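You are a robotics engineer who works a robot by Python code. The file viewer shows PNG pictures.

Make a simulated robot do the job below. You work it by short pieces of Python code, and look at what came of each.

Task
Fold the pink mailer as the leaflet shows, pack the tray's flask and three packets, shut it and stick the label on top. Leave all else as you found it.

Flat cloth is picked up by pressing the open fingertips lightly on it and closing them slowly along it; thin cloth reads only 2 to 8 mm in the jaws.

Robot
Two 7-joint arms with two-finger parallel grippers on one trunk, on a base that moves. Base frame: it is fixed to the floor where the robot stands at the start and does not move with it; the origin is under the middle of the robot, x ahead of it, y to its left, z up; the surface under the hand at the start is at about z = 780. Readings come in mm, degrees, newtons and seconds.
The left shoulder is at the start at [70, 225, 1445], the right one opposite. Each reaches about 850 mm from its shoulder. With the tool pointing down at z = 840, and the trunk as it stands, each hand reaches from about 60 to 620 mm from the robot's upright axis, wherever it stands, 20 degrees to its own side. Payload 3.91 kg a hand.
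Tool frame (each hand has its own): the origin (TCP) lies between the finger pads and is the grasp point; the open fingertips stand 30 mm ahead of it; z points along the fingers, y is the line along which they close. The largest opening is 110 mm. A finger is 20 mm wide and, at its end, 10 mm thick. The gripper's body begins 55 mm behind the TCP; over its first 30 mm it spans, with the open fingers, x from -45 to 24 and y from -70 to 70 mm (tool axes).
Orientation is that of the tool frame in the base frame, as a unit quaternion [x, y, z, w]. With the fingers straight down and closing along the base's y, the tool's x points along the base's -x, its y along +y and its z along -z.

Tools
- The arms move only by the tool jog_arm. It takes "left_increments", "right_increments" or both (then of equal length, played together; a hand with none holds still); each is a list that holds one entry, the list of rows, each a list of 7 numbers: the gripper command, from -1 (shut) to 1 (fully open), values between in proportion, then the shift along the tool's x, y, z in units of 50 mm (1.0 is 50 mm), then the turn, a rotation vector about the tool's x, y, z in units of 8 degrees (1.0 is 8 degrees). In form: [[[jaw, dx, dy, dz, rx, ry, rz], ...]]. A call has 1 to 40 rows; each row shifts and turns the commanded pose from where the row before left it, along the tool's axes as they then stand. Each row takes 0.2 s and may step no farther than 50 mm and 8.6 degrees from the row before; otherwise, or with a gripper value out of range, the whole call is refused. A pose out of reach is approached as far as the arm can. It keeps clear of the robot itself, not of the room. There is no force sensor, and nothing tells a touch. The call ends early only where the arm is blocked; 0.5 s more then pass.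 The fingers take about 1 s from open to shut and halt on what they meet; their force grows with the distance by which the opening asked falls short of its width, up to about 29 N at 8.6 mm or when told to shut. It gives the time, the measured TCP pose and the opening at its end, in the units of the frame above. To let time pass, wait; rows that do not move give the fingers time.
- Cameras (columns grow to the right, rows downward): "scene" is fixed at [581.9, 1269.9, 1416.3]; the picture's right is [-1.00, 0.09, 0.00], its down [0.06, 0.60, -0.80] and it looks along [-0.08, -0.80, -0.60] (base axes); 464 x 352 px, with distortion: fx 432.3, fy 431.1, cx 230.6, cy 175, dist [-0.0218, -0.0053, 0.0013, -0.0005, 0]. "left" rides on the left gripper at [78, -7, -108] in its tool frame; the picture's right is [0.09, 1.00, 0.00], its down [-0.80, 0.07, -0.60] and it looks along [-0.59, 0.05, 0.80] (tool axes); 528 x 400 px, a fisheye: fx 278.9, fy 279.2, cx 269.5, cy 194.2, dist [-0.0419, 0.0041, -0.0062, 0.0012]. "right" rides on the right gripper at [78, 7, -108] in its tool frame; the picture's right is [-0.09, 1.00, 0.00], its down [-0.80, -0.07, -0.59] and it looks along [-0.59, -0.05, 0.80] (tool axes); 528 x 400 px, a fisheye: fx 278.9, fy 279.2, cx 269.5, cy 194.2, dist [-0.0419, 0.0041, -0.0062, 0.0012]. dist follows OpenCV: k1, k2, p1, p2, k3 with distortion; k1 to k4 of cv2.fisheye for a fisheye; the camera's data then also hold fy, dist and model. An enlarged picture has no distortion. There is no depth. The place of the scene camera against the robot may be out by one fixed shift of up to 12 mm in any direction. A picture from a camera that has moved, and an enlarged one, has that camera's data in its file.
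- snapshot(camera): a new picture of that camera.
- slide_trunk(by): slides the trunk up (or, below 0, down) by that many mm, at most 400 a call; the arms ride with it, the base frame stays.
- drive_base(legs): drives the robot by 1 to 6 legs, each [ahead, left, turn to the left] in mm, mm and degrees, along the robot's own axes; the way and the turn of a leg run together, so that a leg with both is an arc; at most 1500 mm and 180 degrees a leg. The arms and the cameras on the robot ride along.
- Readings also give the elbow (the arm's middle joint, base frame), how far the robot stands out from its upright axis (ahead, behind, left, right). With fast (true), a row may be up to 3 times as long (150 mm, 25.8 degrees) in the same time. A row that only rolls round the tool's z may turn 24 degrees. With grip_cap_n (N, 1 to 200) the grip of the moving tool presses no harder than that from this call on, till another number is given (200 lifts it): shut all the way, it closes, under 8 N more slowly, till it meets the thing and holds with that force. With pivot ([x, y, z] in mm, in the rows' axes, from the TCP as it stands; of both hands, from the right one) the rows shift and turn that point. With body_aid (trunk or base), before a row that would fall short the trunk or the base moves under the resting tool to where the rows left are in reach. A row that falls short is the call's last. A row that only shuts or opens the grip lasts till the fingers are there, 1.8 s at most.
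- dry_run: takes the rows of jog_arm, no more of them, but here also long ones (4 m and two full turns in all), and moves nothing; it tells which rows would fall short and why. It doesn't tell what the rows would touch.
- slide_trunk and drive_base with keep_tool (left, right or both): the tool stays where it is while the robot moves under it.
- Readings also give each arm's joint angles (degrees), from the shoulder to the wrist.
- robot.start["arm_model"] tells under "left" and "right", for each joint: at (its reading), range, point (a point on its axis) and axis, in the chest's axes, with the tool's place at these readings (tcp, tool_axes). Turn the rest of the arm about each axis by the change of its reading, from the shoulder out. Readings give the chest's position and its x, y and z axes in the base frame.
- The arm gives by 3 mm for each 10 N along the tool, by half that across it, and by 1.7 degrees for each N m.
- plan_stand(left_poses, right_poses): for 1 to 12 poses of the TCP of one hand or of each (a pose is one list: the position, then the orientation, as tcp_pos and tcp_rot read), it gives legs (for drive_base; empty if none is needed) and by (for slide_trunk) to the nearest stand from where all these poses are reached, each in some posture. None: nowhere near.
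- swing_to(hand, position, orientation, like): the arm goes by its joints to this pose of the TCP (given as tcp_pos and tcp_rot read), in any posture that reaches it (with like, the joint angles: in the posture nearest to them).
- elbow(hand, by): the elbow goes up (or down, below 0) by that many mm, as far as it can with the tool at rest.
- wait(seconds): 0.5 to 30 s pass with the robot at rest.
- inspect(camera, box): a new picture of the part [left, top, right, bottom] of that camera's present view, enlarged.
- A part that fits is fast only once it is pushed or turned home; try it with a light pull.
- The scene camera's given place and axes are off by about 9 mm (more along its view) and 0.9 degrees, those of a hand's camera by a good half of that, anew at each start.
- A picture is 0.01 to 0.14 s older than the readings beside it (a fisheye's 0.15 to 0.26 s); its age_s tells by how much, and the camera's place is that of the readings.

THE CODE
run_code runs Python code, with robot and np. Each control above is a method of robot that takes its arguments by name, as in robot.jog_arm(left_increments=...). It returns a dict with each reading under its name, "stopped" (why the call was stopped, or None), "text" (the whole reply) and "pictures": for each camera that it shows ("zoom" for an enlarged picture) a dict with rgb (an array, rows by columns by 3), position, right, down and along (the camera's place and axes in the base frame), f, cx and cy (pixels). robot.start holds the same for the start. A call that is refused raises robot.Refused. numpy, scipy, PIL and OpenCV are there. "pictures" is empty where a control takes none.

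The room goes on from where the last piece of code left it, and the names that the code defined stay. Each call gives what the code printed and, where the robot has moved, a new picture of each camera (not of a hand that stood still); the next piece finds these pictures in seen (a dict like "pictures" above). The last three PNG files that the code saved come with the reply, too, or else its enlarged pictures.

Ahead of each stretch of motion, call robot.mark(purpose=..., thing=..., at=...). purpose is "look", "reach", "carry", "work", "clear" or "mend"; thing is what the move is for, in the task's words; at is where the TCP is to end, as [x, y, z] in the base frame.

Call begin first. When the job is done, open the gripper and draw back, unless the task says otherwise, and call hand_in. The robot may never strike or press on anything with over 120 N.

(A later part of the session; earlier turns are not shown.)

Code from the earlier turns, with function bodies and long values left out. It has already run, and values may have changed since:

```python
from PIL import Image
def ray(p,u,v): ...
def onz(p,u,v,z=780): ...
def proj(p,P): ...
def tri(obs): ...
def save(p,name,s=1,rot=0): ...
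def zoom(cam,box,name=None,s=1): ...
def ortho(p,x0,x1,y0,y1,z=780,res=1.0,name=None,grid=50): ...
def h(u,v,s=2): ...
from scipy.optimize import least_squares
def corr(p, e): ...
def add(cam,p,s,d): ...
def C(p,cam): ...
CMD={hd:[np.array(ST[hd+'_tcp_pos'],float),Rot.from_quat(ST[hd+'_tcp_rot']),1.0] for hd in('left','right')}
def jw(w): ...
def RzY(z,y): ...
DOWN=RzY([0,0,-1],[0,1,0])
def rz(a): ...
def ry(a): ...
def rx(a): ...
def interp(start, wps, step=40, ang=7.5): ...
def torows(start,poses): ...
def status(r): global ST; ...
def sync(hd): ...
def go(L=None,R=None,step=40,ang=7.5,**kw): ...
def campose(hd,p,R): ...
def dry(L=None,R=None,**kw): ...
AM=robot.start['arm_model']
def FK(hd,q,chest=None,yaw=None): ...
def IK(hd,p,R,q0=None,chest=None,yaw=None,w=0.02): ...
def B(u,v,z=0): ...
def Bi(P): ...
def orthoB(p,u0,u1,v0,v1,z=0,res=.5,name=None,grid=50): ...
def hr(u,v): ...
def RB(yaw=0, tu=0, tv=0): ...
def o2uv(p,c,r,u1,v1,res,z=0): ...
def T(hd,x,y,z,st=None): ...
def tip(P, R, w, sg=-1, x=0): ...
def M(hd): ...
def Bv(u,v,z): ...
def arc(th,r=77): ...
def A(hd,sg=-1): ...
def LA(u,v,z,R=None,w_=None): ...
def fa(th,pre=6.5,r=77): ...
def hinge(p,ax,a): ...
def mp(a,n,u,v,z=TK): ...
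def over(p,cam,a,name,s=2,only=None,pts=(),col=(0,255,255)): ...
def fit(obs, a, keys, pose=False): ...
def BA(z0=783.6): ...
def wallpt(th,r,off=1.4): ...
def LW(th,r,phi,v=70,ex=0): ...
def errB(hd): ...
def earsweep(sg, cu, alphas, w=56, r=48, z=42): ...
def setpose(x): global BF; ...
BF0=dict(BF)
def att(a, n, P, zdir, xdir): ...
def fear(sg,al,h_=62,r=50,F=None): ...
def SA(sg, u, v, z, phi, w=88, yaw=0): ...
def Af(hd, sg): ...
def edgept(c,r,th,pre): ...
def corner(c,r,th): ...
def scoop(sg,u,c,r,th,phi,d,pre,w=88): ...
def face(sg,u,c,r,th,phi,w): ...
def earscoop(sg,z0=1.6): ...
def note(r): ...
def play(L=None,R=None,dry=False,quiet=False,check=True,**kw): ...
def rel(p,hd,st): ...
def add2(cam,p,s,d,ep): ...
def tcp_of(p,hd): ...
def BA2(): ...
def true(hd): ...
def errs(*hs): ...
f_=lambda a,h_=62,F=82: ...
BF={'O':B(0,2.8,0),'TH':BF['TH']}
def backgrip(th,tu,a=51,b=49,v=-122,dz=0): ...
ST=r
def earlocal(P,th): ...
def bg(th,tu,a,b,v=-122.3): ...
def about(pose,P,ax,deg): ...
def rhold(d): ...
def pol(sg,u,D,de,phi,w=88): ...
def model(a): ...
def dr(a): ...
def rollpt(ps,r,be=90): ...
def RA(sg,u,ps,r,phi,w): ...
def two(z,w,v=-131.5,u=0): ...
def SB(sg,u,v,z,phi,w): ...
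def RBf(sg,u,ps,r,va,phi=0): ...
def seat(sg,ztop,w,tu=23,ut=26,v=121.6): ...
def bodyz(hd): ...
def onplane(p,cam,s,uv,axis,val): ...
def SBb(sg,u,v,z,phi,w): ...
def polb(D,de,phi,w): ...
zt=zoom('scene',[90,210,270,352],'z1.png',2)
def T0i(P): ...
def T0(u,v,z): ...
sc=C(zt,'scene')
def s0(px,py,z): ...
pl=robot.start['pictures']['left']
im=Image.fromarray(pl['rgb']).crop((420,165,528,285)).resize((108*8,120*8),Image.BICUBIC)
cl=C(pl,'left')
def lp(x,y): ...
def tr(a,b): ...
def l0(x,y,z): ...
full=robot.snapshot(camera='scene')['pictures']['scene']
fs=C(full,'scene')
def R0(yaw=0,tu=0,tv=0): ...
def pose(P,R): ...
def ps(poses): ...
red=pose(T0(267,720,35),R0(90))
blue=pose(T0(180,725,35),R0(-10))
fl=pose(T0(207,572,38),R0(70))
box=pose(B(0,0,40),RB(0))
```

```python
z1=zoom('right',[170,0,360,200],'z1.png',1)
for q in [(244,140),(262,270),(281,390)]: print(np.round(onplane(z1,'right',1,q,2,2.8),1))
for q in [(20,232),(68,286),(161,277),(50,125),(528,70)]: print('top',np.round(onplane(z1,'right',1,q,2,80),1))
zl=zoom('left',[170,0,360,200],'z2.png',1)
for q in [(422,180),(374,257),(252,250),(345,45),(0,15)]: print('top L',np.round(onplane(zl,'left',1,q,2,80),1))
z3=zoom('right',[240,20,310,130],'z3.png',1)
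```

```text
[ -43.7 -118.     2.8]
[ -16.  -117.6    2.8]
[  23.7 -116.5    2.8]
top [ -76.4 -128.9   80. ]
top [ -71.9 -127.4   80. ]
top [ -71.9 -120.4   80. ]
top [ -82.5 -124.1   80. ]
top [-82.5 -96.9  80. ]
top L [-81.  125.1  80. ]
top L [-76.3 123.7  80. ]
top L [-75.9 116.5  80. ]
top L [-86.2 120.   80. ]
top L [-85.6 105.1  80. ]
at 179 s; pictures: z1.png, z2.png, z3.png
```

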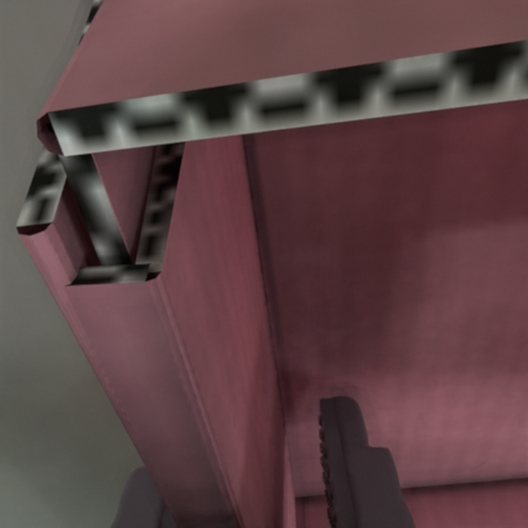

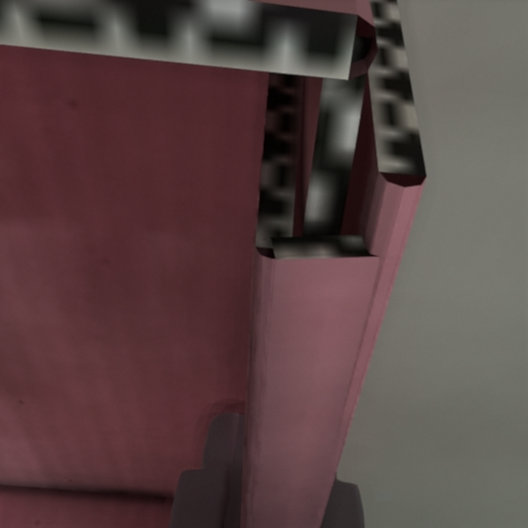

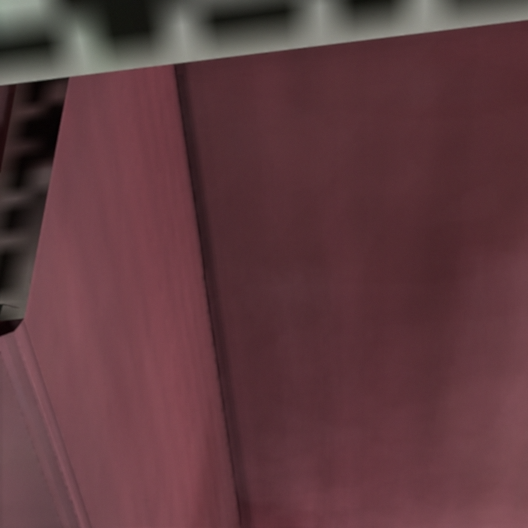

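```python
def RF(x,y,z):
    a,b,hd=ST['robot x, y, heading']; return np.array([a,b,0])+rz(hd).apply([x,y,z])
Lw=[seat(1,86,30,v=122.5)+(2,),(B(-15,122.5,125),RB(0,18),jw(34),3),(B(-45,190,200),RB(0,8),jw(70),9)]
Rw=[seat(-1,95,30,v=-0+122.5)+(1,),(B(-15,-122.5,125),RB(0,18),jw(30),3),(B(-90,-190,150),RB(0,14),jw(30),3),(RF(200,-330,910),RB(0,5),jw(30),7)]
print(dry(L=Lw,R=Rw)['text'][:500])
for hd,W in (('left',Lw),('right',Rw)):
    q=None
    for w in W:
        q,e1,e2=IK(hd,w[0],w[1],q); print(hd,np.round(q),round(e1,1),np.round(T0i(FK(hd,q)[2][3])))
```

```text
every row is in reach
left [  59.   29. -104.   82.  -37.  -39.  129.] 0.0 [-223.  351.  443.]
left [ 65.  34. -98.  97. -58. -38. 143.] 0.0 [-219.  376.  476.]
left [ 73.  47. -93. 109. -74. -23. 148.] 0.0 [-244.  431.  524.]
right [  57.   35. -101.   86.  -37.  -40.  126.] 0.0 [-245. -383.  445.]
right [ 63.  40. -96. 100. -57. -39. 141.] 0.0 [-244. -404.  474.]
right [ 63.  58. -97. 117. -59. -38. 141.] 0.0 [-303. -469.  504.]
right [  50.   95. -109.  132.  -32.  -33.  108.] 0.0 [-469. -525.  587.]
at 179 s; pictures: scene
```

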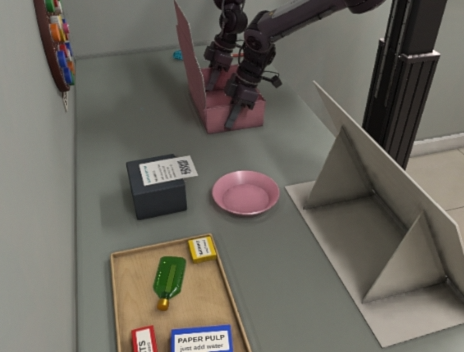

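```python
def pad(L,R,step=40,ang=7.5):
    return L,R
robot.mark(purpose="clear",thing="folded mailer",at=list(Lw[-1][0]))
r=go(L=Lw,R=Rw)
print(T0i(ST['left_elbow']),T0i(ST['right_elbow']),ST['stands out'])
```

```text
clock: 181.2
left_tcp_pos: [447.0, 280.9, 937.8]
left_tcp_rot: [-0.079, 0.99, 0.008, 0.119]
left_grip_width: 70.2
left_joint angles: [64.6, 40.2, -92.2, 102.9, -66.7, -34.5, 145.0]
left_elbow: [243.5, 516.9, 1266.1]
right_tcp_pos: [396.4, -103.0, 925.4]
right_tcp_rot: [-0.081, 0.992, 0.007, 0.101]
right_grip_width: 30.2
right_joint angles: [58.3, 67.0, -98.1, 123.6, -54.2, -39.1, 135.6]
right_elbow: [296.6, -380.1, 1296.6]
left joints allow a turn about the tool's z of: [340.0, -30.0]
right joints allow a turn about the tool's z of: [40.0, -320.0]
trunk travel left (down, up): [-864.0, 76.0]
robot x, y, heading: [27.7, 68.2, 10.0]
stands out: [482.0, 265.0, 469.0, 563.0]
chest position: [32.1, 72.4, 1368.7]
chest axes: [[0.9849, 0.1729, -0.0032], [-0.1729, 0.9849, 0.0001], [0.0032, 0.0004, 1.0]]
stopped in row 11 (right hand): the arm was blocked; the commanded pose is now the measured one
left [447.  280.9 937.8] err [ 25.2 -35.6 -42.7] [ 0.7 -5.6 -0. ] w 70.2 J [ 65  40 -92 103 -67 -34 145]
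right [ 396.4 -103.   925.4] err [114.3 119.1  15.4] [ 0.9 -6.6  0.2] w 30.2 J [ 58  67 -98 124 -54 -39 136]
t 181.2 stopped stopped in row 11 (right hand): the arm was blocked; the commanded pose is now the measured one base [27.7, 68.2, 10.0] chest [32.1, 72.4, 1368.7]
Traceback (most recent call last):
  File "code119", line 5, in <module>
    r=go(L=Lw,R=Rw)
  File "code7", line 55, in go
    return play(interp(CMD['left'],L,step,ang) if L else None,interp(CMD['right'],R,step,ang) if R else None,**kw)
  File "code50", line 12, in play
    if note(r) or r['stopped']: raise RuntimeError('FELL SHORT: '+str(note(r))+str(r['stopped']))
                                ^^^^^^^^^^^^^^^^^^^^^^^^^^^^^^^^^^^^^^^^^^^^^^^^^^^^^^^^^^^^^^^^^
RuntimeError: FELL SHORT: ['stopped in row 11 (right hand): the arm was blocked; the commanded pose is now the measured one']stopped in row 11 (right hand): the arm was blocked; the commanded pose is now the measured one
at 181 s; pictures: scene, right, left
```

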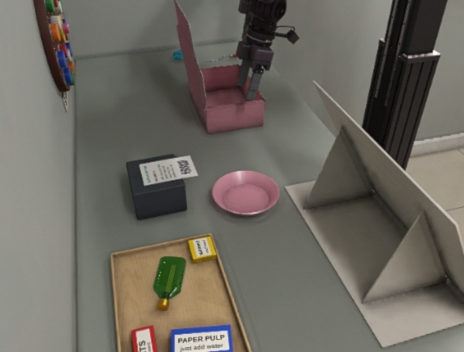

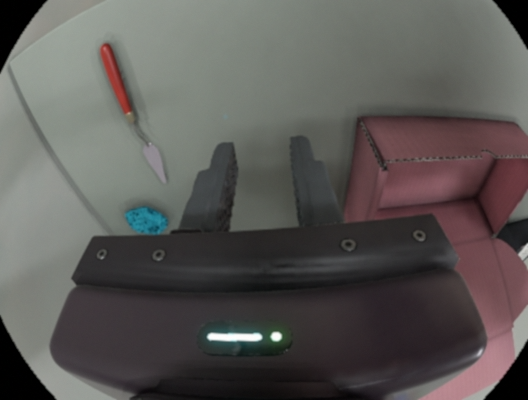

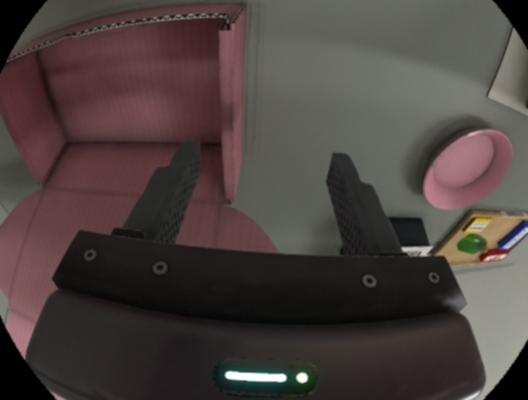

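```python
ST=robot.wait(seconds=0.5) if False else ST
print(ST['clock'],ST['right_tcp_pos'])
for hd in ('left','right'): sync(hd)
print({k:(np.round(Bi(CMD[k][0])),CMD[k][2]) for k in CMD})
print('elbow',np.round(T0i(ST['right_elbow'])),np.round(T0i(ST['left_elbow'])))
fs=C(seen['scene'],'scene'); rr=C(seen['right'],'right')
for q in [(78,58),(170,53),(300,45)]: print('scene wall/table',np.round(T0i(onz(fs,*q,780.5))))
for q in [(10,70),(50,160),(108,233),(60,35),(150,2)]: print('edge',np.round(T0i(onz(rr,*q,780.5))))
save(seen['right'],'z1.png',2)
z2=zoom('scene',[230,0,464,176],'z2.png',2)
```

```text
181.2 [396.4, -103.0, 925.4]
{'left': (array([-26., 151., 157.]), 0.2727272727272727), 'right': (array([-137., -220.,  145.]), -0.4545454545454546)}
elbow [-343. -490.  516.] [-234.  402.  485.]
scene wall/table [ 368. -534.   -0.]
scene wall/table [  32. -484.   -0.]
scene wall/table [-472. -423.   -0.]
edge [-289. -531.   -0.]
edge [-139. -545.   -0.]
edge [  36. -538.   -0.]
edge [-289. -427.   -0.]
edge [-281. -320.   -0.]
at 181 s; pictures: z1.png, z2.png
```

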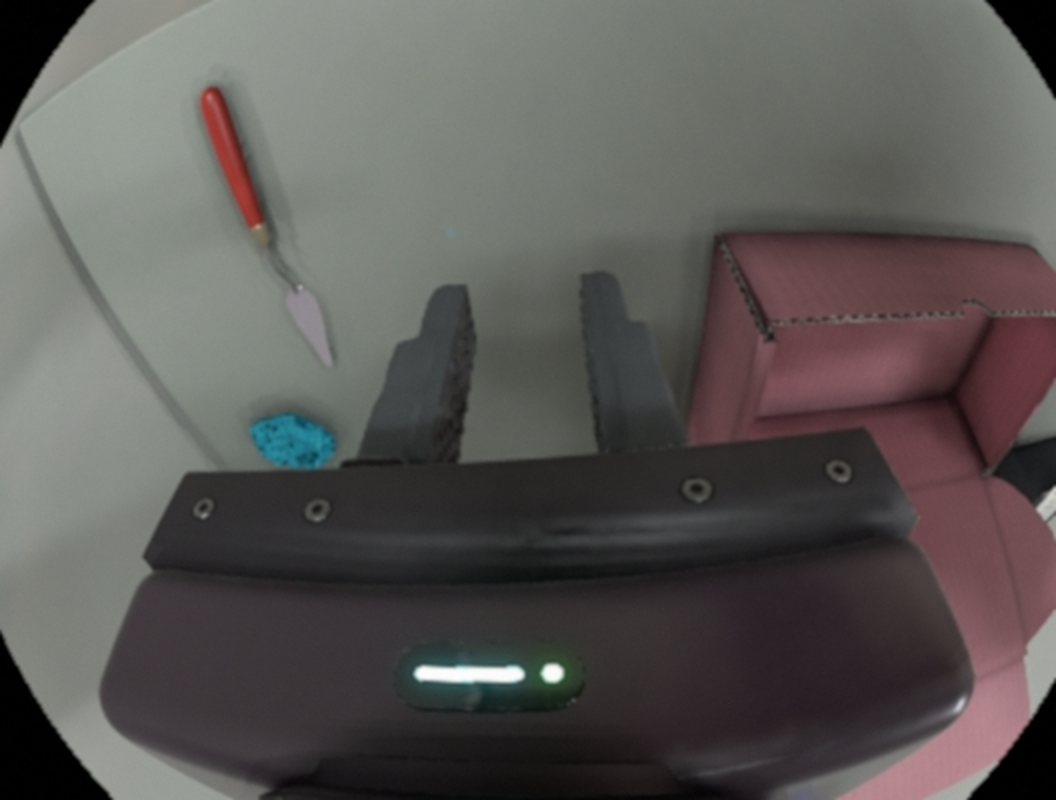

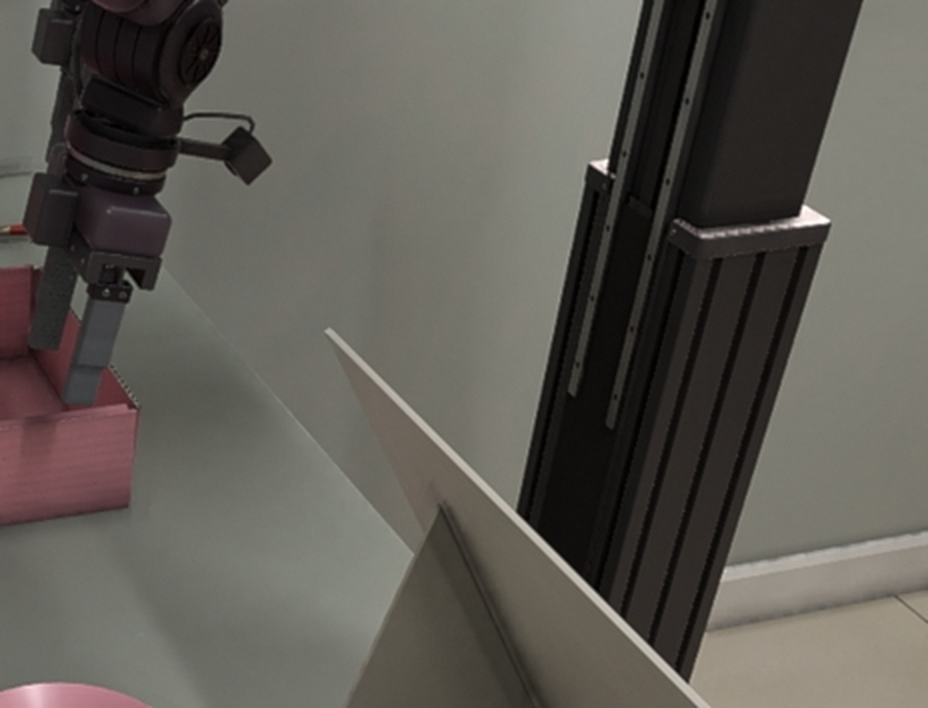

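```python
z2c=C(z2,'scene')
for q in [(710,630),(926,590)]: print('skirting foot',np.round(T0i(onz(z2c,*h(*q,2),0))))
Xa=np.round(T0i(onz(z2c,*h(328,331,2),1046)));print(Xa)
us=np.linspace(0,1,14); vs=np.linspace(375,795,22)
BOARD=np.array([T0(-290+160*a,v,268*a) for a in us for v in vs]+[T0(-150+55*a,v,230*(1-a)) for a in us for v in (470,700)])
def armpts(hd,q,chest,yaw):
    P,R,J=FK(hd,q,chest,yaw)
    segs=[(J[1],J[3],55),(J[3],J[5],50),(J[5],P+R.apply([0,0,-70]),50),(P+R.apply([60,0,-120]),P+R.apply([85,0,-112]),25),(P+R.apply([-10,-45,-75]),P+R.apply([-10,45,-75]),38)]
    return [(a+(b-a)*t,r,k) for k,(a,b,r) in enumerate(segs) for t in np.linspace(0,1,9)],J
def clear(hd,q,chest,yaw,OB):
    pts,J=armpts(hd,q,chest,yaw)
    d=[(np.linalg.norm(OB-p,axis=1).min()-r,k) for p,r,k in pts]
    return min(d),J
LID=np.array([B(82+0.09*(z-80),v,z) for z in np.linspace(80,305,12) for v in np.linspace(-182,182,19) if (z<235 or abs(v)<112)])
def stand(u,v,hd_,z):
    a=T0(u,v,0); yaw=BF0['TH']+hd_; return np.r_[a[:2]+rz(yaw).apply([4,0,0])[:2],z],yaw
def sim(hd,q,start,wps,chest,yaw,pr=True):
    cur=start; 
    for w in wps:
        worst=(999,0);wl=(999,0);em=0
        for p,R,j in interp(cur,[w[:3]]):
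            q,e1,e2=IK(hd,p,R,q,chest,yaw); c,J=clear(hd,q,chest,yaw,BOARD); worst=min(worst,c); wl=min(wl,clear(hd,q,chest,yaw,LID)[0]); em=max(em,e1,e2)
        cur=list(w[:3])
        if pr: print(np.round(T0i(w[0])),'q',np.round(q),'err %.1f'%em,'elb',np.round(T0i(J[3])),'board %.0f/%d'%worst,'lid %.0f/%d'%wl)
    return q
def simdrive(hd,q,P,R,s0_,s1_,n=12):
    worst=(999,0)
    for t in np.linspace(0,1,n+1)[1:]:
        c,y=stand(*(np.array(s0_)*(1-t)+np.array(s1_)*t)); q,e1,e2=IK(hd,P,R,q,c,y); cc,J=clear(hd,q,c,y,BOARD); worst=min(worst,cc)
    print('drive q',np.round(q),round(e1,1),'elb',np.round(T0i(J[3])),'board %.0f/%d'%worst); return q
print(T0i(np.r_[ST['robot x, y, heading'][:2],0]))
S0=(-527,0,-0.4,1369);S1=(-527,425,-0.4,1369);S2=(-522,425,-70,1369);S3=(-522,425,-70,1265)
Pv=(T0(40,330,200),R0(0,5),jw(80))
q=sim('left',ST['left_joint angles'],CMD['left'],[Pv],*stand(*S0))
q=simdrive('left',q,*Pv[:2],S0,S1); q=simdrive('left',q,*Pv[:2],S1,S2); q=simdrive('left',q,*Pv[:2],S2,S3)
seq=[(T0(170,700,130),R0(-10),0),(T0(180,725,36),R0(-10),0),(T0(175,700,120),R0(-10),0),(T0(60,370,170),R0(-10),0),(T0(-60,170,150),RB(0),0),(B(5,-55,135),RB(0),0),(B(12,-55,35),RB(0),0),(B(5,-55,125),RB(0),0),(T0(-60,170,150),RB(0),0),(T0(60,370,170),R0(40),0),(T0(207,572,120),R0(71),0),(T0(207,572,36),R0(71),0),(T0(207,572,120),R0(71),0),(T0(260,700,100),R0(90,0,20),0),(T0(267,712,34),R0(90,0,20),0)]
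q=sim('left',q,list(Pv),seq,*stand(*S3))
```

```text
skirting foot [-1275.  -538.  -781.]
skirting foot [-1643.  -539.  -781.]
[-131.  381.  265.]
[-526.8   -0.5 -780.8]
[ 40. 330. 200.] q [ 75.  47. -90.  69. -72.  -7. 111.] err 0.0 elb [-243.  428.  534.] board 70/3 lid 39/4
drive q [ 72. -21. -72.  17. -75. -30. 121.] 0.1 elb [-194.  521.  512.] board 70/3
drive q [ 53. 102. -85. 113. -58. -10. 170.] 0.0 elb [-20. 570. 617.] board 70/3
drive q [ 79. 109. -86. 119. -82.  -5. 170.] 1.3 elb [-42. 609. 501.] board 70/3
[170. 700. 130.] q [  73.  123. -114.   65.  -58.   24.   96.] err 0.0 elb [-93. 662. 522.] board 70/3 lid 129/4
[180. 725.  36.] q [ 109.  116. -145.   38.  -58.   23.   83.] err 0.0 elb [-67. 633. 430.] board 116/1 lid 437/0
[175. 700. 120.] q [  89.  124. -114.   58.  -69.   14.   86.] err 0.0 elb [-96. 668. 480.] board 127/1 lid 445/0
[ 60. 370. 170.] q [  91.  113. -100.  112.  -82.   -4.  148.] err 0.0 elb [-56. 628. 479.] board 83/3 lid 127/4
[-60. 170. 150.] q [ 15.  73. -21. 107. -82. -12. 170.] err 32.0 elb [ -5. 495. 401.] board 65/3 lid 25/4
[-50. -73. 135.] q [ 81.  22. -89.  33. -82.  -2. 170.] err 33.0 elb [-104.  202.  442.] board 110/0 lid 10/4
[-43. -74.  35.] q [  73.    5. -118.    7.  -67.   26.  170.] err 0.9 elb [-181.  173.  386.] board 150/0 lid 23/2
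[-50. -73. 125.] q [ 81.   6. -98.   4. -82.   8. 158.] err 8.8 elb [-176.  162.  434.] board 161/0 lid 27/2
[-60. 170. 150.] q [ 14.  73. -21. 107. -82. -12. 170.] err 32.7 elb [ -5. 495. 401.] board 103/1 lid 10/4
[ 60. 370. 170.] q [-64.  51.  66. 107. -82. -11. 170.] err 38.9 elb [-109.  663.  401.] board 80/0 lid 12/4
[207. 572. 120.] q [-64.  62.  65.  57. -82.  -8. 170.] err 35.8 elb [-67. 631. 423.] board 77/0 lid 204/3
[207. 572.  36.] q [-46.  61.  47.  48. -74. -13. 166.] err 0.2 elb [-65. 610. 382.] board 76/0 lid 332/3
[207. 572. 120.] q [-64.  62.  65.  57. -82.  -8. 170.] err 7.9 elb [-67. 631. 423.] board 82/0 lid 332/3
[260. 700. 100.] q [-29.  72.  51.  13. -68. -42. 153.] err 6.2 elb [-24. 560. 411.] board 105/0 lid 363/3
[267. 712.  34.] q [-12.  65.  64.   5. -31. -59. 111.] err 0.0 elb [-31. 546. 374.] board 83/0 lid 365/0
at 181 s; pictures: none, as the robot has not moved
```

```python
def IKe(hd,p,R,q0,chest,yaw,E,we=0.05):
    m=AM[hd]; lo,hi=np.array(m['range']).T
    def f(q):
        P,Q,J=FK(hd,q,chest,yaw); return np.r_[P-p,np.degrees((Q*R.inv()).as_rotvec())*4,(J[3]-E)*we]
    s=least_squares(f,np.clip(q0,lo+4,hi-4),bounds=(lo+3,hi-3))
    return IK(hd,p,R,s.x,chest,yaw)
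S3=(-525,425,-70,1265); c3=stand(*S3)
mid=(T0(70,370,150),R0(25),0)
for E in [(-200,300,230),(-200,230,290),(-200,180,380)]:
    q,e1,e2=IKe('left',*mid[:2],[50,0,60,100,40,-60,-60],*c3,T0(*E)); print('E',E,np.round(q),e1,np.round(T0i(FK('left',q,*c3)[2][3])))
    qm=q
    print(' to tray'); q=sim('left',qm,list(mid),[(T0(207,572,120),R0(71),0),(T0(207,572,36),R0(71),0),(T0(207,572,120),R0(71),0),mid,(T0(-60,200,140),RB(5),0),(B(5,-55,130),RB(0),0),(B(12,-55,35),RB(0),0),(B(5,-55,130),RB(0),0),(T0(-60,200,140),RB(0),0),(T0(70,370,150),R0(0),0),(T0(170,700,110),R0(-10),0),(T0(180,725,36),R0(-10),0)],*c3)
```

```text
E (-200, 300, 230) [   0.    1.   60.  116.   -0. -113.   35.] 11.122000648653525 [-267.  432.  185.]
 to tray
[207. 572. 120.] q [   2.   29.   83.   77.    6. -106.   52.] err 9.4 elb [-133.  482.  233.] board -48/0 lid 172/3
[207. 572.  36.] q [  2.  27.  84.  66.   5. -93.  51.] err 0.0 elb [-140.  476.  228.] board -43/0 lid 303/1
[207. 572. 120.] q [   2.   29.   83.   77.    6. -106.   52.] err 0.0 elb [-133.  482.  233.] board -42/0 lid 304/1
[ 70. 370. 150.] q [   0.    1.   60.  116.   -0. -113.   35.] err 11.1 elb [-267.  432.  185.] board -48/0 lid 141/4
[-60. 200. 140.] q [  -6.   -3.   24.  122.   -0. -113.   49.] err 10.8 elb [-300.  445.  184.] board -40/1 lid 35/4
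[-50. -73. 130.] q [  40.    3.    4.   62.    0. -102.   63.] err 7.7 elb [-202.  249.  267.] board 7/0 lid 38/2
[-43. -74.  35.] q [ 40.   4.   5.  47.   0. -87.  63.] err 0.0 elb [-200.  249.  268.] board 76/0 lid 22/2
[-50. -73. 130.] q [  40.    3.    4.   62.    0. -102.   63.] err 0.0 elb [-202.  249.  267.] board 76/0 lid 28/2
[-60. 200. 140.] q [  -6.   -3.   24.  122.   -0. -113.   44.] err 8.1 elb [-300.  445.  184.] board 7/0 lid 40/2
[ 70. 370. 150.] q [   0.    1.   60.  116.   -0. -113.   10.] err 11.1 elb [-267.  432.  185.] board -40/1 lid 39/4
[170. 700. 110.] q [  -6.   32.  103.   71.   -6. -103.  -35.] err 9.6 elb [-137.  522.  241.] board -48/0 lid 167/4
[180. 725.  36.] q [ -9.  35. 105.  53.  -6. -89. -36.] err 0.0 elb [-128.  540.  254.] board -45/0 lid 355/0
E (-200, 230, 290) [   0.    1.   60.  116.   -0. -113.   35.] 11.122001675071544 [-267.  432.  185.]
 to tray
[207. 572. 120.] q [   2.   29.   83.   77.    6. -106.   52.] err 9.4 elb [-133.  482.  233.] board -48/0 lid 172/3
[207. 572.  36.] q [  2.  27.  84.  66.   5. -93.  51.] err 0.0 elb [-140.  476.  228.] board -43/0 lid 303/1
[207. 572. 120.] q [   2.   29.   83.   77.    6. -106.   52.] err 0.0 elb [-133.  482.  233.] board -42/0 lid 304/1
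[ 70. 370. 150.] q [   0.    1.   60.  116.   -0. -113.   35.] err 11.1 elb [-267.  432.  185.] board -48/0 lid 141/4
[-60. 200. 140.] q [  -6.   -3.   24.  122.   -0. -113.   49.] err 10.8 elb [-300.  445.  184.] board -40/1 lid 35/4
[-50. -73. 130.] q [  40.    3.    4.   62.    0. -102.   63.] err 7.7 elb [-202.  249.  267.] board 7/0 lid 38/2
[-43. -74.  35.] q [ 40.   4.   5.  47.   0. -87.  63.] err 0.0 elb [-200.  249.  268.] board 76/0 lid 22/2
[-50. -73. 130.] q [  40.    3.    4.   62.    0. -102.   63.] err 0.0 elb [-202.  249.  267.] board 76/0 lid 28/2
[-60. 200. 140.] q [  -6.   -3.   24.  122.   -0. -113.   44.] err 8.1 elb [-300.  445.  184.] board 7/0 lid 40/2
[ 70. 370. 150.] q [   0.    1.   60.  116.   -0. -113.   10.] err 11.1 elb [-267.  432.  185.] board -40/1 lid 39/4
[170. 700. 110.] q [  -6.   32.  103.   71.   -6. -103.  -35.] err 9.6 elb [-137.  522.  241.] board -48/0 lid 167/4
[180. 725.  36.] q [ -9.  35. 105.  53.  -6. -89. -36.] err 0.0 elb [-128.  540.  254.] board -45/0 lid 355/0
E (-200, 180, 380) [   0.    1.   60.  116.   -0. -113.   35.] 11.121995058365066 [-267.  432.  185.]
 to tray
[207. 572. 120.] q [   2.   29.   83.   77.    6. -106.   52.] err 9.4 elb [-133.  482.  233.] board -48/0 lid 172/3
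[207. 572.  36.] q [  2.  27.  84.  66.   5. -93.  51.] err 0.0 elb [-140.  476.  228.] board -43/0 lid 303/1
[207. 572. 120.] q [   2.   29.   83.   77.    6. -106.   52.] err 0.0 elb [-133.  482.  233.] board -42/0 lid 304/1
[ 70. 370. 150.] q [   0.    1.   60.  116.   -0. -113.   35.] err 11.1 elb [-267.  432.  185.] board -48/0 lid 141/4
[-60. 200. 140.] q [  -6.   -3.   24.  122.   -0. -113.   49.] err 10.8 elb [-300.  445.  184.] board -40/1 lid 35/4
[-50. -73. 130.] q [  40.    3.    4.   62.    0. -102.   63.] err 7.7 elb [-202.  249.  267.] board 7/0 lid 38/2
[-43. -74.  35.] q [ 40.   4.   5.  47.   0. -87.  63.] err 0.0 elb [-200.  249.  268.] board 76/0 lid 22/2
[-50. -73. 130.] q [  40.    3.    4.   62.    0. -102.   63.] err 0.0 elb [-202.  249.  267.] board 76/0 lid 28/2
[-60. 200. 140.] q [  -6.   -3.   24.  122.   -0. -113.   44.] err 8.1 elb [-300.  445.  184.] board 7/0 lid 40/2
[ 70. 370. 150.] q [   0.    1.   60.  116.   -0. -113.   10.] err 11.1 elb [-267.  432.  185.] board -40/1 lid 39/4
[170. 700. 110.] q [  -6.   32.  103.   71.   -6. -103.  -35.] err 9.6 elb [-137.  522.  241.] board -48/0 lid 167/4
[180. 725.  36.] q [ -9.  35. 105.  53.  -6. -89. -36.] err 0.0 elb [-128.  540.  254.] board -45/0 lid 355/0
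at 181 s; pictures: none, as the robot has not moved
```

```python
for hd_,zc in ((-70,1265),(-90,1265)):
    S3=(-525,425 if hd_==-70 else 505,hd_,zc); c3=stand(*S3)
    print('shoulder',np.round(T0i(FK('left',[0]*7,*c3)[2][1])))
    q,e1,e2=IKe('left',*mid[:2],[85,0,95,105,75,-15,-130],*c3,T0(-170,190,450)); print(np.round(q),e1,np.round(T0i(FK('left',q,*c3)[2][3])))
    qm=q
    q=sim('left',qm,list(mid),[(T0(207,572,110),R0(71),0),(T0(207,572,36),R0(71),0),(T0(207,572,110),R0(71),0),mid,(T0(-60,200,135),RB(5),0),(B(5,-55,125),RB(0),0),(B(12,-55,35),RB(0),0),(B(5,-55,125),RB(0),0),(T0(-60,200,135),RB(0),0),(T0(70,370,150),R0(0),0),(T0(170,700,90),R0(-10),0),(T0(180,725,36),R0(-10),0)],*c3)
```

```text
shoulder [-291.  436.  485.]
[  86.    7.  101.  107.   81.   -6. -109.] 5.3880960819173085e-06 [-137.  179.  464.]
[207. 572. 110.] q [ 84.  57. 113.  62.  72.   6. -69.] err 0.0 elb [  5. 387. 461.] board 124/3 lid 173/3
[207. 572.  36.] q [ 71.  60. 133.  53.  63.   8. -68.] err 0.0 elb [  3. 412. 428.] board 128/0 lid 271/0
[207. 572. 110.] q [ 83.  57. 113.  61.  73.   5. -68.] err 0.0 elb [  5. 387. 459.] board 138/0 lid 271/0
[ 70. 370. 150.] q [  87.    7.  101.  107.   81.   -6. -109.] err 0.0 elb [-136.  179.  465.] board 105/3 lid 142/4
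[-60. 200. 135.] q [ 110.  -21.  130.  118.   53.    3. -107.] err 0.0 elb [-285.  148.  571.] board 92/3 lid 30/4
[-50. -73. 125.] q [100.  -7. 145.  54.  47.  37. -78.] err 0.0 elb [-213.  148.  519.] board 157/4 lid 37/2
[-43. -74.  35.] q [ 83.  -1. 145.  35.  45.  37. -74.] err 0.0 elb [-184.  160.  435.] board 178/0 lid 22/2
[-50. -73. 125.] q [ 98.  -8. 141.  52.  52.  35. -74.] err 0.0 elb [-216.  146.  512.] board 193/0 lid 28/2
[-60. 200. 135.] q [ 111.  -20.  131.  118.   52.    3. -113.] err 0.0 elb [-282.  150.  576.] board 126/4 lid 40/2
[ 70. 370. 150.] q [ 105.   13.  112.  110.   61.    5. -141.] err 0.0 elb [-117.  201.  554.] board 70/3 lid 34/4
[170. 700.  90.] q [  91.   78.  121.   57.   62.   17. -169.] err 0.0 elb [  4. 494. 476.] board 102/3 lid 167/4
[180. 725.  36.] q [  71.   79.  145.   54.   54.   17. -170.] err 20.5 elb [  1. 504. 455.] board 145/0 lid 361/0
shoulder [-301.  435.  485.]
[  86.   29.  102.  105.   81.   -6. -108.] 5.128934768777789e-06 [-140.  182.  464.]
[207. 572. 110.] q [ 86.  80. 117.  59.  69.  12. -70.] err 0.0 elb [ -3. 400. 474.] board 124/3 lid 173/3
[207. 572.  36.] q [ 96.  89. 134.  56.  45.  26. -85.] err 0.0 elb [ -1. 445. 470.] board 153/0 lid 306/1
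[207. 572. 110.] q [ 92.  80. 114.  60.  67.  13. -71.] err 0.0 elb [ -3. 401. 478.] board 156/0 lid 298/0
[ 70. 370. 150.] q [  91.   30.  103.  106.   76.   -2. -110.] err 0.0 elb [-136.  184.  487.] board 105/3 lid 142/4
[-60. 200. 135.] q [  94.   -7.  110.  114.   70.   -4. -102.] err 0.0 elb [-320.  136.  500.] board 92/3 lid 30/4
[-50. -73. 125.] q [ 92.  12. 125.  43.  65.  26. -62.] err 0.0 elb [-223.  145.  483.] board 157/4 lid 37/2
[-43. -74.  35.] q [ 77.  22. 141.  23.  56.  35. -63.] err 0.0 elb [-177.  172.  410.] board 165/0 lid 22/2
[-50. -73. 125.] q [ 93.  12. 129.  45.  62.  29. -65.] err 0.0 elb [-222.  145.  489.] board 187/0 lid 28/2
[-60. 200. 135.] q [  98.   -6.  114.  115.   66.   -2. -108.] err 0.0 elb [-312.  137.  521.] board 126/4 lid 40/2
[ 70. 370. 150.] q [  93.   30.  104.  106.   74.   -1. -136.] err 0.0 elb [-134.  186.  496.] board 70/3 lid 34/4
[170. 700.  90.] q [  92.  100.  121.   53.   62.   19. -167.] err 0.0 elb [ -8. 501. 473.] board 102/3 lid 167/4
[180. 725.  36.] q [ 110.  114.  117.   34.   53.   31. -170.] err 0.0 elb [-33. 560. 429.] board 123/0 lid 385/0
at 181 s; pictures: none, as the robot has not moved
```

```python
Pv=(T0(50,330,190),R0(-60,0),jw(70))
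q0=sim('left',ST['left_joint angles'],CMD['left'],[Pv],*stand(*S0))
for hd_,va,zc in ((-65,420,1265),(-90,505,1265)):
    S1=(-527,va,-0.4,1369);S2=(-522,va,hd_,1369);S3=(-522,va,hd_,zc); c3=stand(*S3)
    print('shoulder',np.round(T0i(FK('left',[0]*7,*c3)[2][1])))
    q=simdrive('left',q0,*Pv[:2],S0,S1); q=simdrive('left',q,*Pv[:2],S1,S2); q=simdrive('left',q,*Pv[:2],S2,S3)
    Y=-90; m1=(T0(70,370,135),R0(-90),0); m2=(T0(-55,180,130),RB(-90),0)
    seq=[(T0(207,572,110),R0(-109),0),(T0(207,572,36),R0(-109),0),(T0(207,572,110),R0(-109),0),m1,m2,(B(5,35,125),RB(Y),0),(B(12,35,35),RB(Y),0),(B(5,35,125),RB(Y),0),m2,m1,
     (T0(250,690,90),R0(-90,0,20),0),(T0(267,712,34),R0(-90,0,20),0),(T0(250,690,90),R0(-90,0,20),0),(T0(70,370,135),R0(-90,0,20),0),(T0(-70,180,130),RB(-90,0,20),0),(B(-45,25,125),RB(Y,0,20),0),(B(-45,25,33),RB(Y,0,20),0),(B(-45,25,125),RB(Y,0,10),0),m2,m1,
     (T0(180,715,90),R0(-100),0),(T0(180,725,36),R0(-100),0),(T0(180,715,90),R0(-100),0),m1,m2,(B(5,-65,120),RB(Y),0),(B(8,-65,35),RB(Y),0)]
    q=sim('left',q,list(Pv),seq,*c3)
```

```text
[ 50. 330. 190.] q [  81.   39. -103.   58.  -71.    4.   51.] err 0.0 elb [-213.  396.  548.] board 60/3 lid 48/2
shoulder [-290.  451.  485.]
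drive q [  87.  -21. -134.   35.  -57.   31.   98.] 9.7 elb [-183.  520.  561.] board 107/3
drive q [ 111.   95. -135.  104.  -67.   -7.  104.] 0.0 elb [-19. 582. 572.] board 117/3
drive q [ 71.  99. -79. 112. -82.   0. 108.] 0.0 elb [-30. 602. 498.] board 117/3
[207. 572. 110.] q [ 56. 105. -96.  69. -55.  21.  16.] err 0.0 elb [-44. 622. 517.] board 130/4 lid 137/4
[207. 572.  36.] q [  53.   96. -108.   63.  -39.   25.   24.] err 0.0 elb [-23. 591. 488.] board 164/0 lid 384/1
[207. 572. 110.] q [ 53. 105. -95.  70. -54.  22.  17.] err 0.0 elb [-44. 621. 520.] board 174/0 lid 391/2
[ 70. 370. 135.] q [ 63. 103. -84. 107. -69.  -1.  70.] err 0.0 elb [-37. 613. 508.] board 128/4 lid 160/2
[-55. 180. 130.] q [ 68.  68. -81. 107. -82. -11. 101.] err 0.0 elb [  8. 455. 440.] board 102/3 lid 13/4
[-48.  17. 125.] q [ 78.  37. -88.  67. -82.  -6.  93.] err 0.0 elb [-36. 298. 436.] board 129/1 lid 5/4
[-41.  16.  35.] q [ 71.  32. -92.  55. -71.  -6.  86.] err 0.0 elb [-55. 285. 398.] board 105/0 lid -9/4
[-48.  17. 125.] q [ 79.  37. -88.  67. -82.  -6.  93.] err 0.0 elb [-36. 298. 436.] board 114/0 lid -5/4
[-55. 180. 130.] q [ 73.  68. -87. 107. -80.  -9. 102.] err 0.0 elb [  9. 453. 449.] board 112/3 lid 7/4
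[ 70. 370. 135.] q [ 70. 102. -90. 107. -70.  -2.  69.] err 0.0 elb [-38. 616. 501.] board 102/3 lid 13/4
[250. 690.  90.] q [  51.   89. -107.   39.  -58.   22.   25.] err 0.0 elb [-12. 565. 466.] board 146/4 lid 190/4
[267. 712.  34.] q [  29.   72. -118.   16.  -33.   47.   47.] err 0.0 elb [-17. 528. 384.] board 93/0 lid 350/0
[250. 690.  90.] q [  52.   89. -108.   39.  -58.   22.   25.] err 0.0 elb [-12. 565. 466.] board 131/0 lid 383/0
[ 70. 370. 135.] q [-38. 106.   7. 100. -76.   5.  82.] err 0.1 elb [ -0. 510. 541.] board 135/4 lid 118/2
[-70. 180. 130.] q [-64. 145.  30. 100. -61.  24. 118.] err 2.4 elb [-43. 309. 580.] board 115/3 lid 10/4
[-98.   8. 125.] q [-64. 145.  39.  94. -53.  23. 120.] err 73.7 elb [-44. 308. 582.] board 153/3 lid 33/4
[-98.   8.  33.] q [-64. 145.  28.  98. -38.  18. 124.] err 117.0 elb [-42. 310. 580.] board 185/3 lid 35/4
[-98.   8. 125.] q [-64. 145.  37.  95. -48.  20. 121.] err 95.4 elb [-44. 308. 582.] board 193/3 lid 39/4
[-55. 180. 130.] q [-54. 129.  23. 112. -48.   7. 115.] err 36.6 elb [-12. 394. 584.] board 112/3 lid 16/4
[ 70. 370. 135.] q [ -9. 120. -38. 111. -36.  13.  85.] err 0.0 elb [-33. 529. 621.] board 102/3 lid 13/4
[180. 715.  90.] q [ -0. 105. -99.  66.  12.  39.  60.] err 0.0 elb [-24. 579. 546.] board 139/4 lid 196/4
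[180. 725.  36.] q [   1.   95. -104.   56.   17.   38.   64.] err 0.0 elb [-19. 583. 490.] board 165/0 lid 431/0
[180. 715.  90.] q [ -2. 105. -99.  66.  13.  39.  61.] err 0.0 elb [-23. 577. 545.] board 180/0 lid 439/0
[ 70. 370. 135.] q [-12. 122. -37. 112. -33.  14.  86.] err 0.0 elb [-34. 519. 628.] board 128/4 lid 160/2
[-55. 180. 130.] q [-51. 136.  15. 113. -40.  10. 118.] err 0.0 elb [-27. 373. 610.] board 102/3 lid 13/4
[-50. -83. 120.] q [-64. 145.  34.  88. -34.  18. 119.] err 88.8 elb [-43. 309. 581.] board 144/3 lid 5/4
[-47. -83.  35.] q [-64. 145.  25.  92. -23.  13. 122.] err 137.8 elb [-42. 310. 579.] board 204/0 lid -1/4
shoulder [-298.  435.  485.]
drive q [ 54. -21. -34.  31. -53. -69.  30.] 31.6 elb [-224.  609.  440.] board 87/3
drive q [  17.   -0.   93.  106.  -50. -113.  -16.] 0.0 elb [-279.  348.  302.] board 19/1
drive q [  -0.   -0.   73.  122.   -0. -113.  -43.] 23.4 elb [-279.  430.  185.] board -41/1
[207. 572. 110.] q [  -8.   30.  110.   73.  -10. -104. -117.] err 20.1 elb [-133.  476.  237.] board -47/0 lid 136/4
[207. 572.  36.] q [  -9.   28.  109.   63.   -9.  -93. -117.] err 0.0 elb [-141.  480.  232.] board -41/0 lid 304/1
[207. 572. 110.] q [  -8.   30.  110.   73.  -10. -104. -117.] err 0.0 elb [-133.  476.  237.] board -41/0 lid 303/1
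[ 70. 370. 135.] q [   0.    2.   80.  113.   -0. -113.  -80.] err 6.3 elb [-266.  430.  186.] board -47/0 lid 160/2
[-55. 180. 130.] q [  -1.   -1.   44.  116.   -0. -113.  -45.] err 6.3 elb [-290.  427.  184.] board -40/1 lid 16/4
[-48.  17. 125.] q [  21.   12.   28.   85.    1. -109.  -33.] err 4.2 elb [-225.  315.  219.] board 10/0 lid 5/4
[-41.  16.  35.] q [ 19.  11.  30.  73.   1. -95. -33.] err 0.0 elb [-229.  323.  214.] board 23/0 lid -9/4
[-48.  17. 125.] q [  21.   12.   28.   85.    1. -109.  -33.] err 0.0 elb [-225.  315.  219.] board 23/0 lid -5/4
[-55. 180. 130.] q [  -1.   -1.   44.  116.   -0. -113.  -45.] err 5.1 elb [-290.  427.  184.] board 10/0 lid 7/4
[ 70. 370. 135.] q [   0.    2.   80.  113.   -0. -113.  -80.] err 6.3 elb [-266.  429.  186.] board -40/1 lid 16/4
[250. 690.  90.] q [-29.  37. 104.  49.  -4. -87. -98.] err 4.7 elb [-102.  550.  287.] board -49/0 lid 190/4
[267. 712.  34.] q [ -35.   53.  108.   12.   -1.  -66. -100.] err 0.1 elb [-48. 535. 351.] board 3/0 lid 351/0
[250. 690.  90.] q [-29.  37. 104.  49.  -2. -87. -99.] err 0.0 elb [-102.  549.  287.] board -21/0 lid 359/0
[ 70. 370. 135.] q [ -16.    9.   64.  110.   -0. -113.  -64.] err 18.2 elb [-236.  507.  199.] board -52/0 lid 123/2
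[-70. 180. 130.] q [  -9.    8.   31.  112.   -0. -113.  -33.] err 35.0 elb [-248.  462.  189.] board -44/1 lid 19/4
[-98.   8. 125.] q [  28.   16.   14.   70.    0. -113.  -22.] err 36.9 elb [-211.  284.  240.] board -9/1 lid 34/4
[-98.   8.  33.] q [  28.   15.   13.   58.    0. -108.  -21.] err 16.6 elb [-216.  283.  239.] board 52/0 lid 46/4
[-98.   8. 125.] q [  22.   13.   19.   81.   -0. -113.  -24.] err 10.7 elb [-226.  306.  223.] board 37/0 lid 49/4
[-55. 180. 130.] q [  -1.   -1.   44.  116.   -0. -113.  -45.] err 11.5 elb [-290.  427.  184.] board 7/0 lid 18/4
[ 70. 370. 135.] q [   0.    2.   80.  113.   -0. -113.  -80.] err 6.3 elb [-266.  429.  186.] board -40/1 lid 16/4
[180. 715.  90.] q [ -21.   31.  128.   61.   -7.  -98. -124.] err 4.6 elb [-130.  534.  256.] board -47/0 lid 195/2
[180. 725.  36.] q [ -23.   31.  128.   50.   -7.  -88. -125.] err 0.0 elb [-129.  542.  261.] board -45/0 lid 362/0
[180. 715.  90.] q [ -21.   31.  128.   61.   -7.  -98. -124.] err 0.0 elb [-130.  534.  256.] board -44/0 lid 358/0
[ 70. 370. 135.] q [   0.    2.   80.  113.   -0. -113.  -80.] err 6.3 elb [-266.  430.  186.] board -47/0 lid 160/2
[-55. 180. 130.] q [  -1.   -1.   44.  116.   -0. -113.  -45.] err 6.3 elb [-290.  427.  184.] board -40/1 lid 16/4
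[-50. -83. 120.] q [ 39.  17.  19.  57.   1. -99. -28.] err 3.9 elb [-205.  240.  276.] board 12/0 lid 6/4
[-47. -83.  35.] q [ 40.  17.  19.  42.   1. -85. -28.] err 0.0 elb [-203.  237.  279.] board 88/0 lid -5/4
at 181 s; pictures: none, as the robot has not moved
```

```python
Lw=[(T0(-40,235,180),R0(-15,5),jw(70)),(T0(60,330,180),R0(-65,0),jw(70))]
q=sim('left',ST['left_joint angles'],CMD['left'],Lw,*stand(*S0))
robot.mark(purpose="reach",thing="tray's flask",at=list(Lw[-1][0]))
r=go(L=Lw)
print(np.round(T0i(ST['left_elbow'])),np.round(T0i(ST['right_elbow'])))
```

```text
[-40. 235. 180.] q [ 71.  49. -91.  93. -71. -16. 117.] err 0.0 elb [-254.  435.  521.] board 94/3 lid 65/4
[ 60. 330. 180.] q [  80.   36. -104.   53.  -70.    5.   44.] err 0.0 elb [-205.  383.  543.] board 53/3 lid 61/4
left [542.8 498.  962.3] err [-2.5 -1.1  1.5] [-0.1 -0.1  0.2] w 70.2 J [  79   38 -100   56  -71    2   45]
right [ 397.1 -102.9  925. ] err [ 0.7  0.1 -0.4] [0. 0. 0.] w 30.2 J [ 58  67 -98 124 -54 -39 135]
t 184.2 stopped None base [27.8, 68.2, 10.0] chest [34.8, 73.4, 1369.8]
[-211.  398.  535.] [-344. -492.  516.]
at 184 s; pictures: scene, left
```

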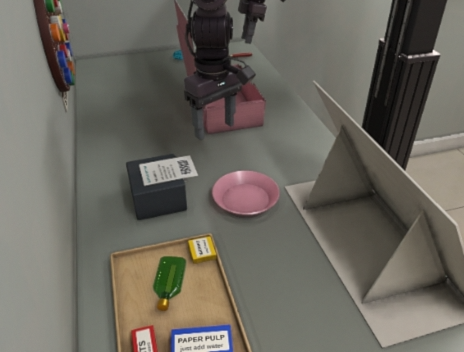

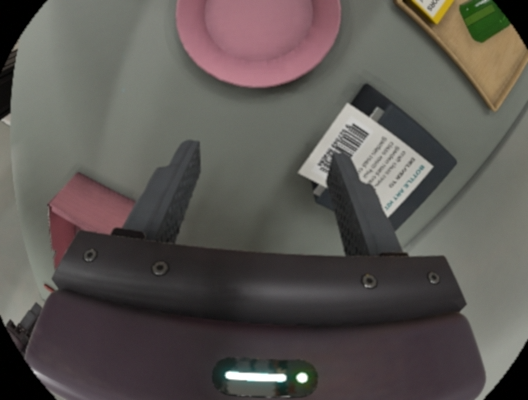

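```python
LAB1=zoom('left',[280,70,470,245],'z1.png',1.5); LABF=seen['left']
LABS=zoom('scene',[115,140,210,225],'z2.png',1.5)
robot.mark(purpose="reach",thing="tray's flask",at=list(T0(60,580,180)))
r=robot.drive_base(legs=[[-2,250,0]]); ST=r
for hd in ('left','right'): sync(hd)
print(r['text']); print(np.round(T0i(np.r_[ST['robot x, y, heading'][:2],0])))
```

```text
clock: 186.7
left_tcp_pos: [500.8, 742.4, 960.8]
left_tcp_rot: [0.461, 0.887, -0.001, 0.002]
left_grip_width: 70.2
left_joint angles: [79.1, 38.4, -100.1, 56.5, -70.9, 2.1, 44.7]
left_elbow: [229.0, 759.0, 1323.1]
right_tcp_pos: [349.7, 141.9, 925.0]
right_tcp_rot: [-0.078, 0.992, 0.006, 0.101]
right_grip_width: 30.2
right_joint angles: [58.2, 66.9, -98.3, 123.5, -53.8, -39.3, 135.4]
right_elbow: [247.6, -137.3, 1296.4]
trunk travel left (down, up): [-866.0, 74.0]
robot x, y, heading: [-12.1, 320.7, 9.7]
stands out: [641.0, 265.0, 465.0, 561.0]
chest position: [-10.6, 320.3, 1370.0]
chest axes: [[0.9861, 0.1662, -0.0041], [-0.1662, 0.9861, -0.0009], [0.0039, 0.0015, 1.0]]
[-520.  255. -781.]
at 187 s; pictures: scene, right, left, z1.png, z2.png
```

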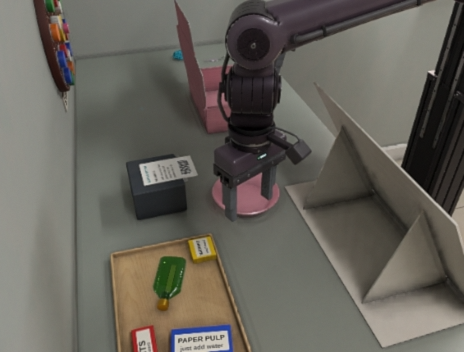

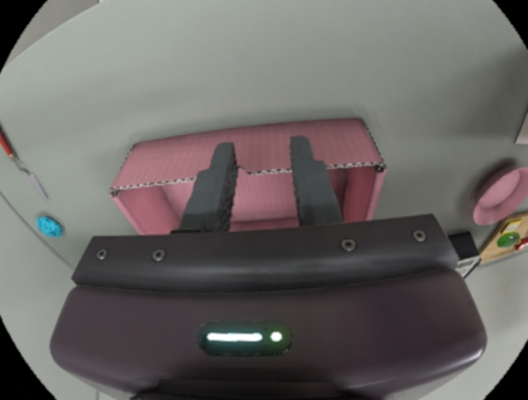

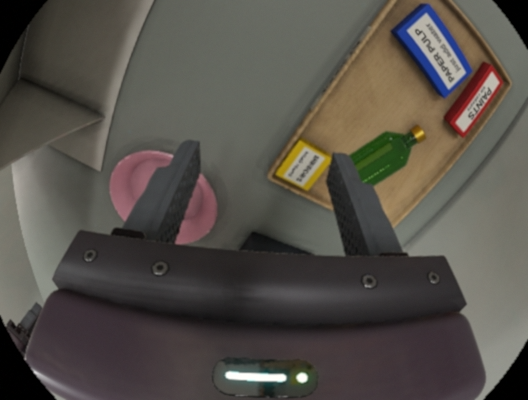

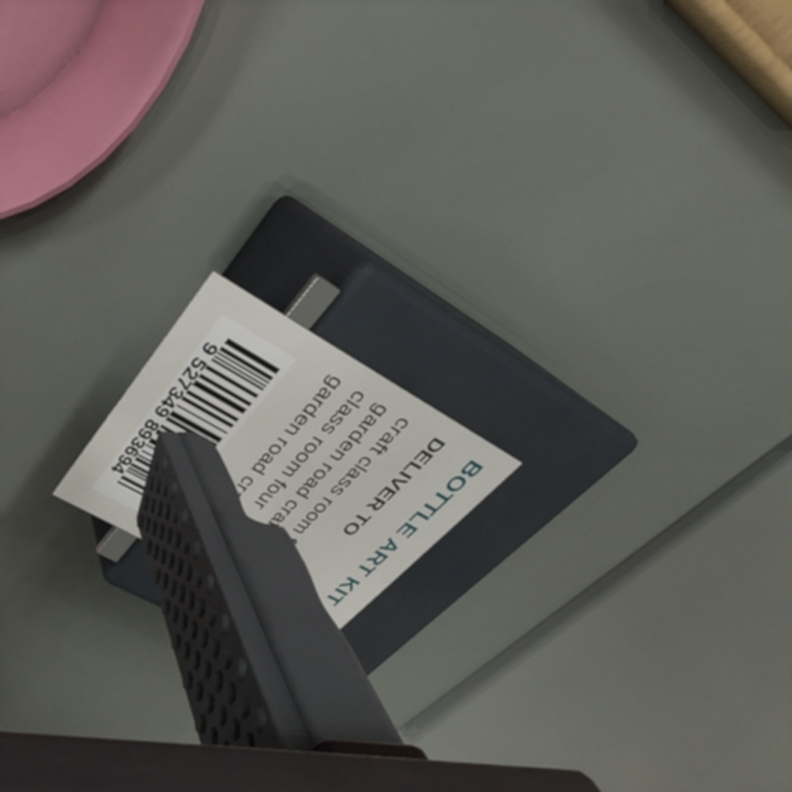

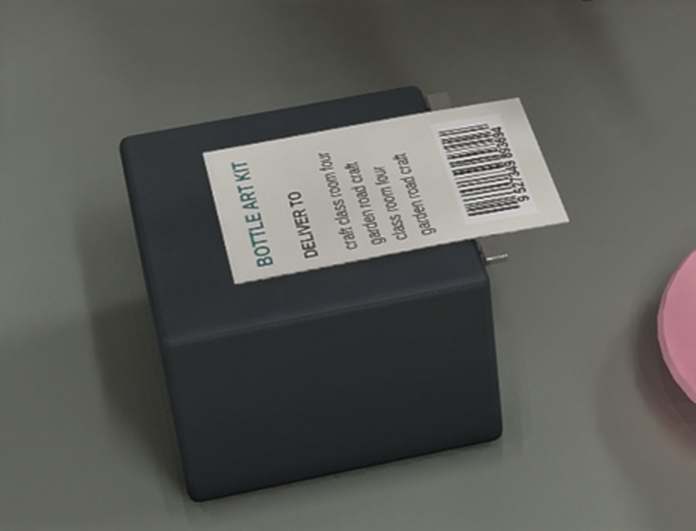

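```python
TR1=zoom('left',[370,0,520,150],'z1.png',2)
TR2=zoom('left',[255,100,435,230],'z2.png',2)
Rw=[(RF(205,-270,905),RB(0,0),jw(30))]
c_=(np.array(ST['chest position']),ST['robot x, y, heading'][2])
q=sim('right',ST['right_joint angles'],CMD['right'],Rw,*c_)
print(dry(R=Rw)['text'])
```

```text
[-319.  -17.  124.] q [  52.   78. -105.  131.  -49.  -37.  130.] err 0.0 elb [-400. -263.  536.] board 291/4 lid 227/2
every row is in reach
at 187 s; pictures: scene, z1.png, z2.png
```

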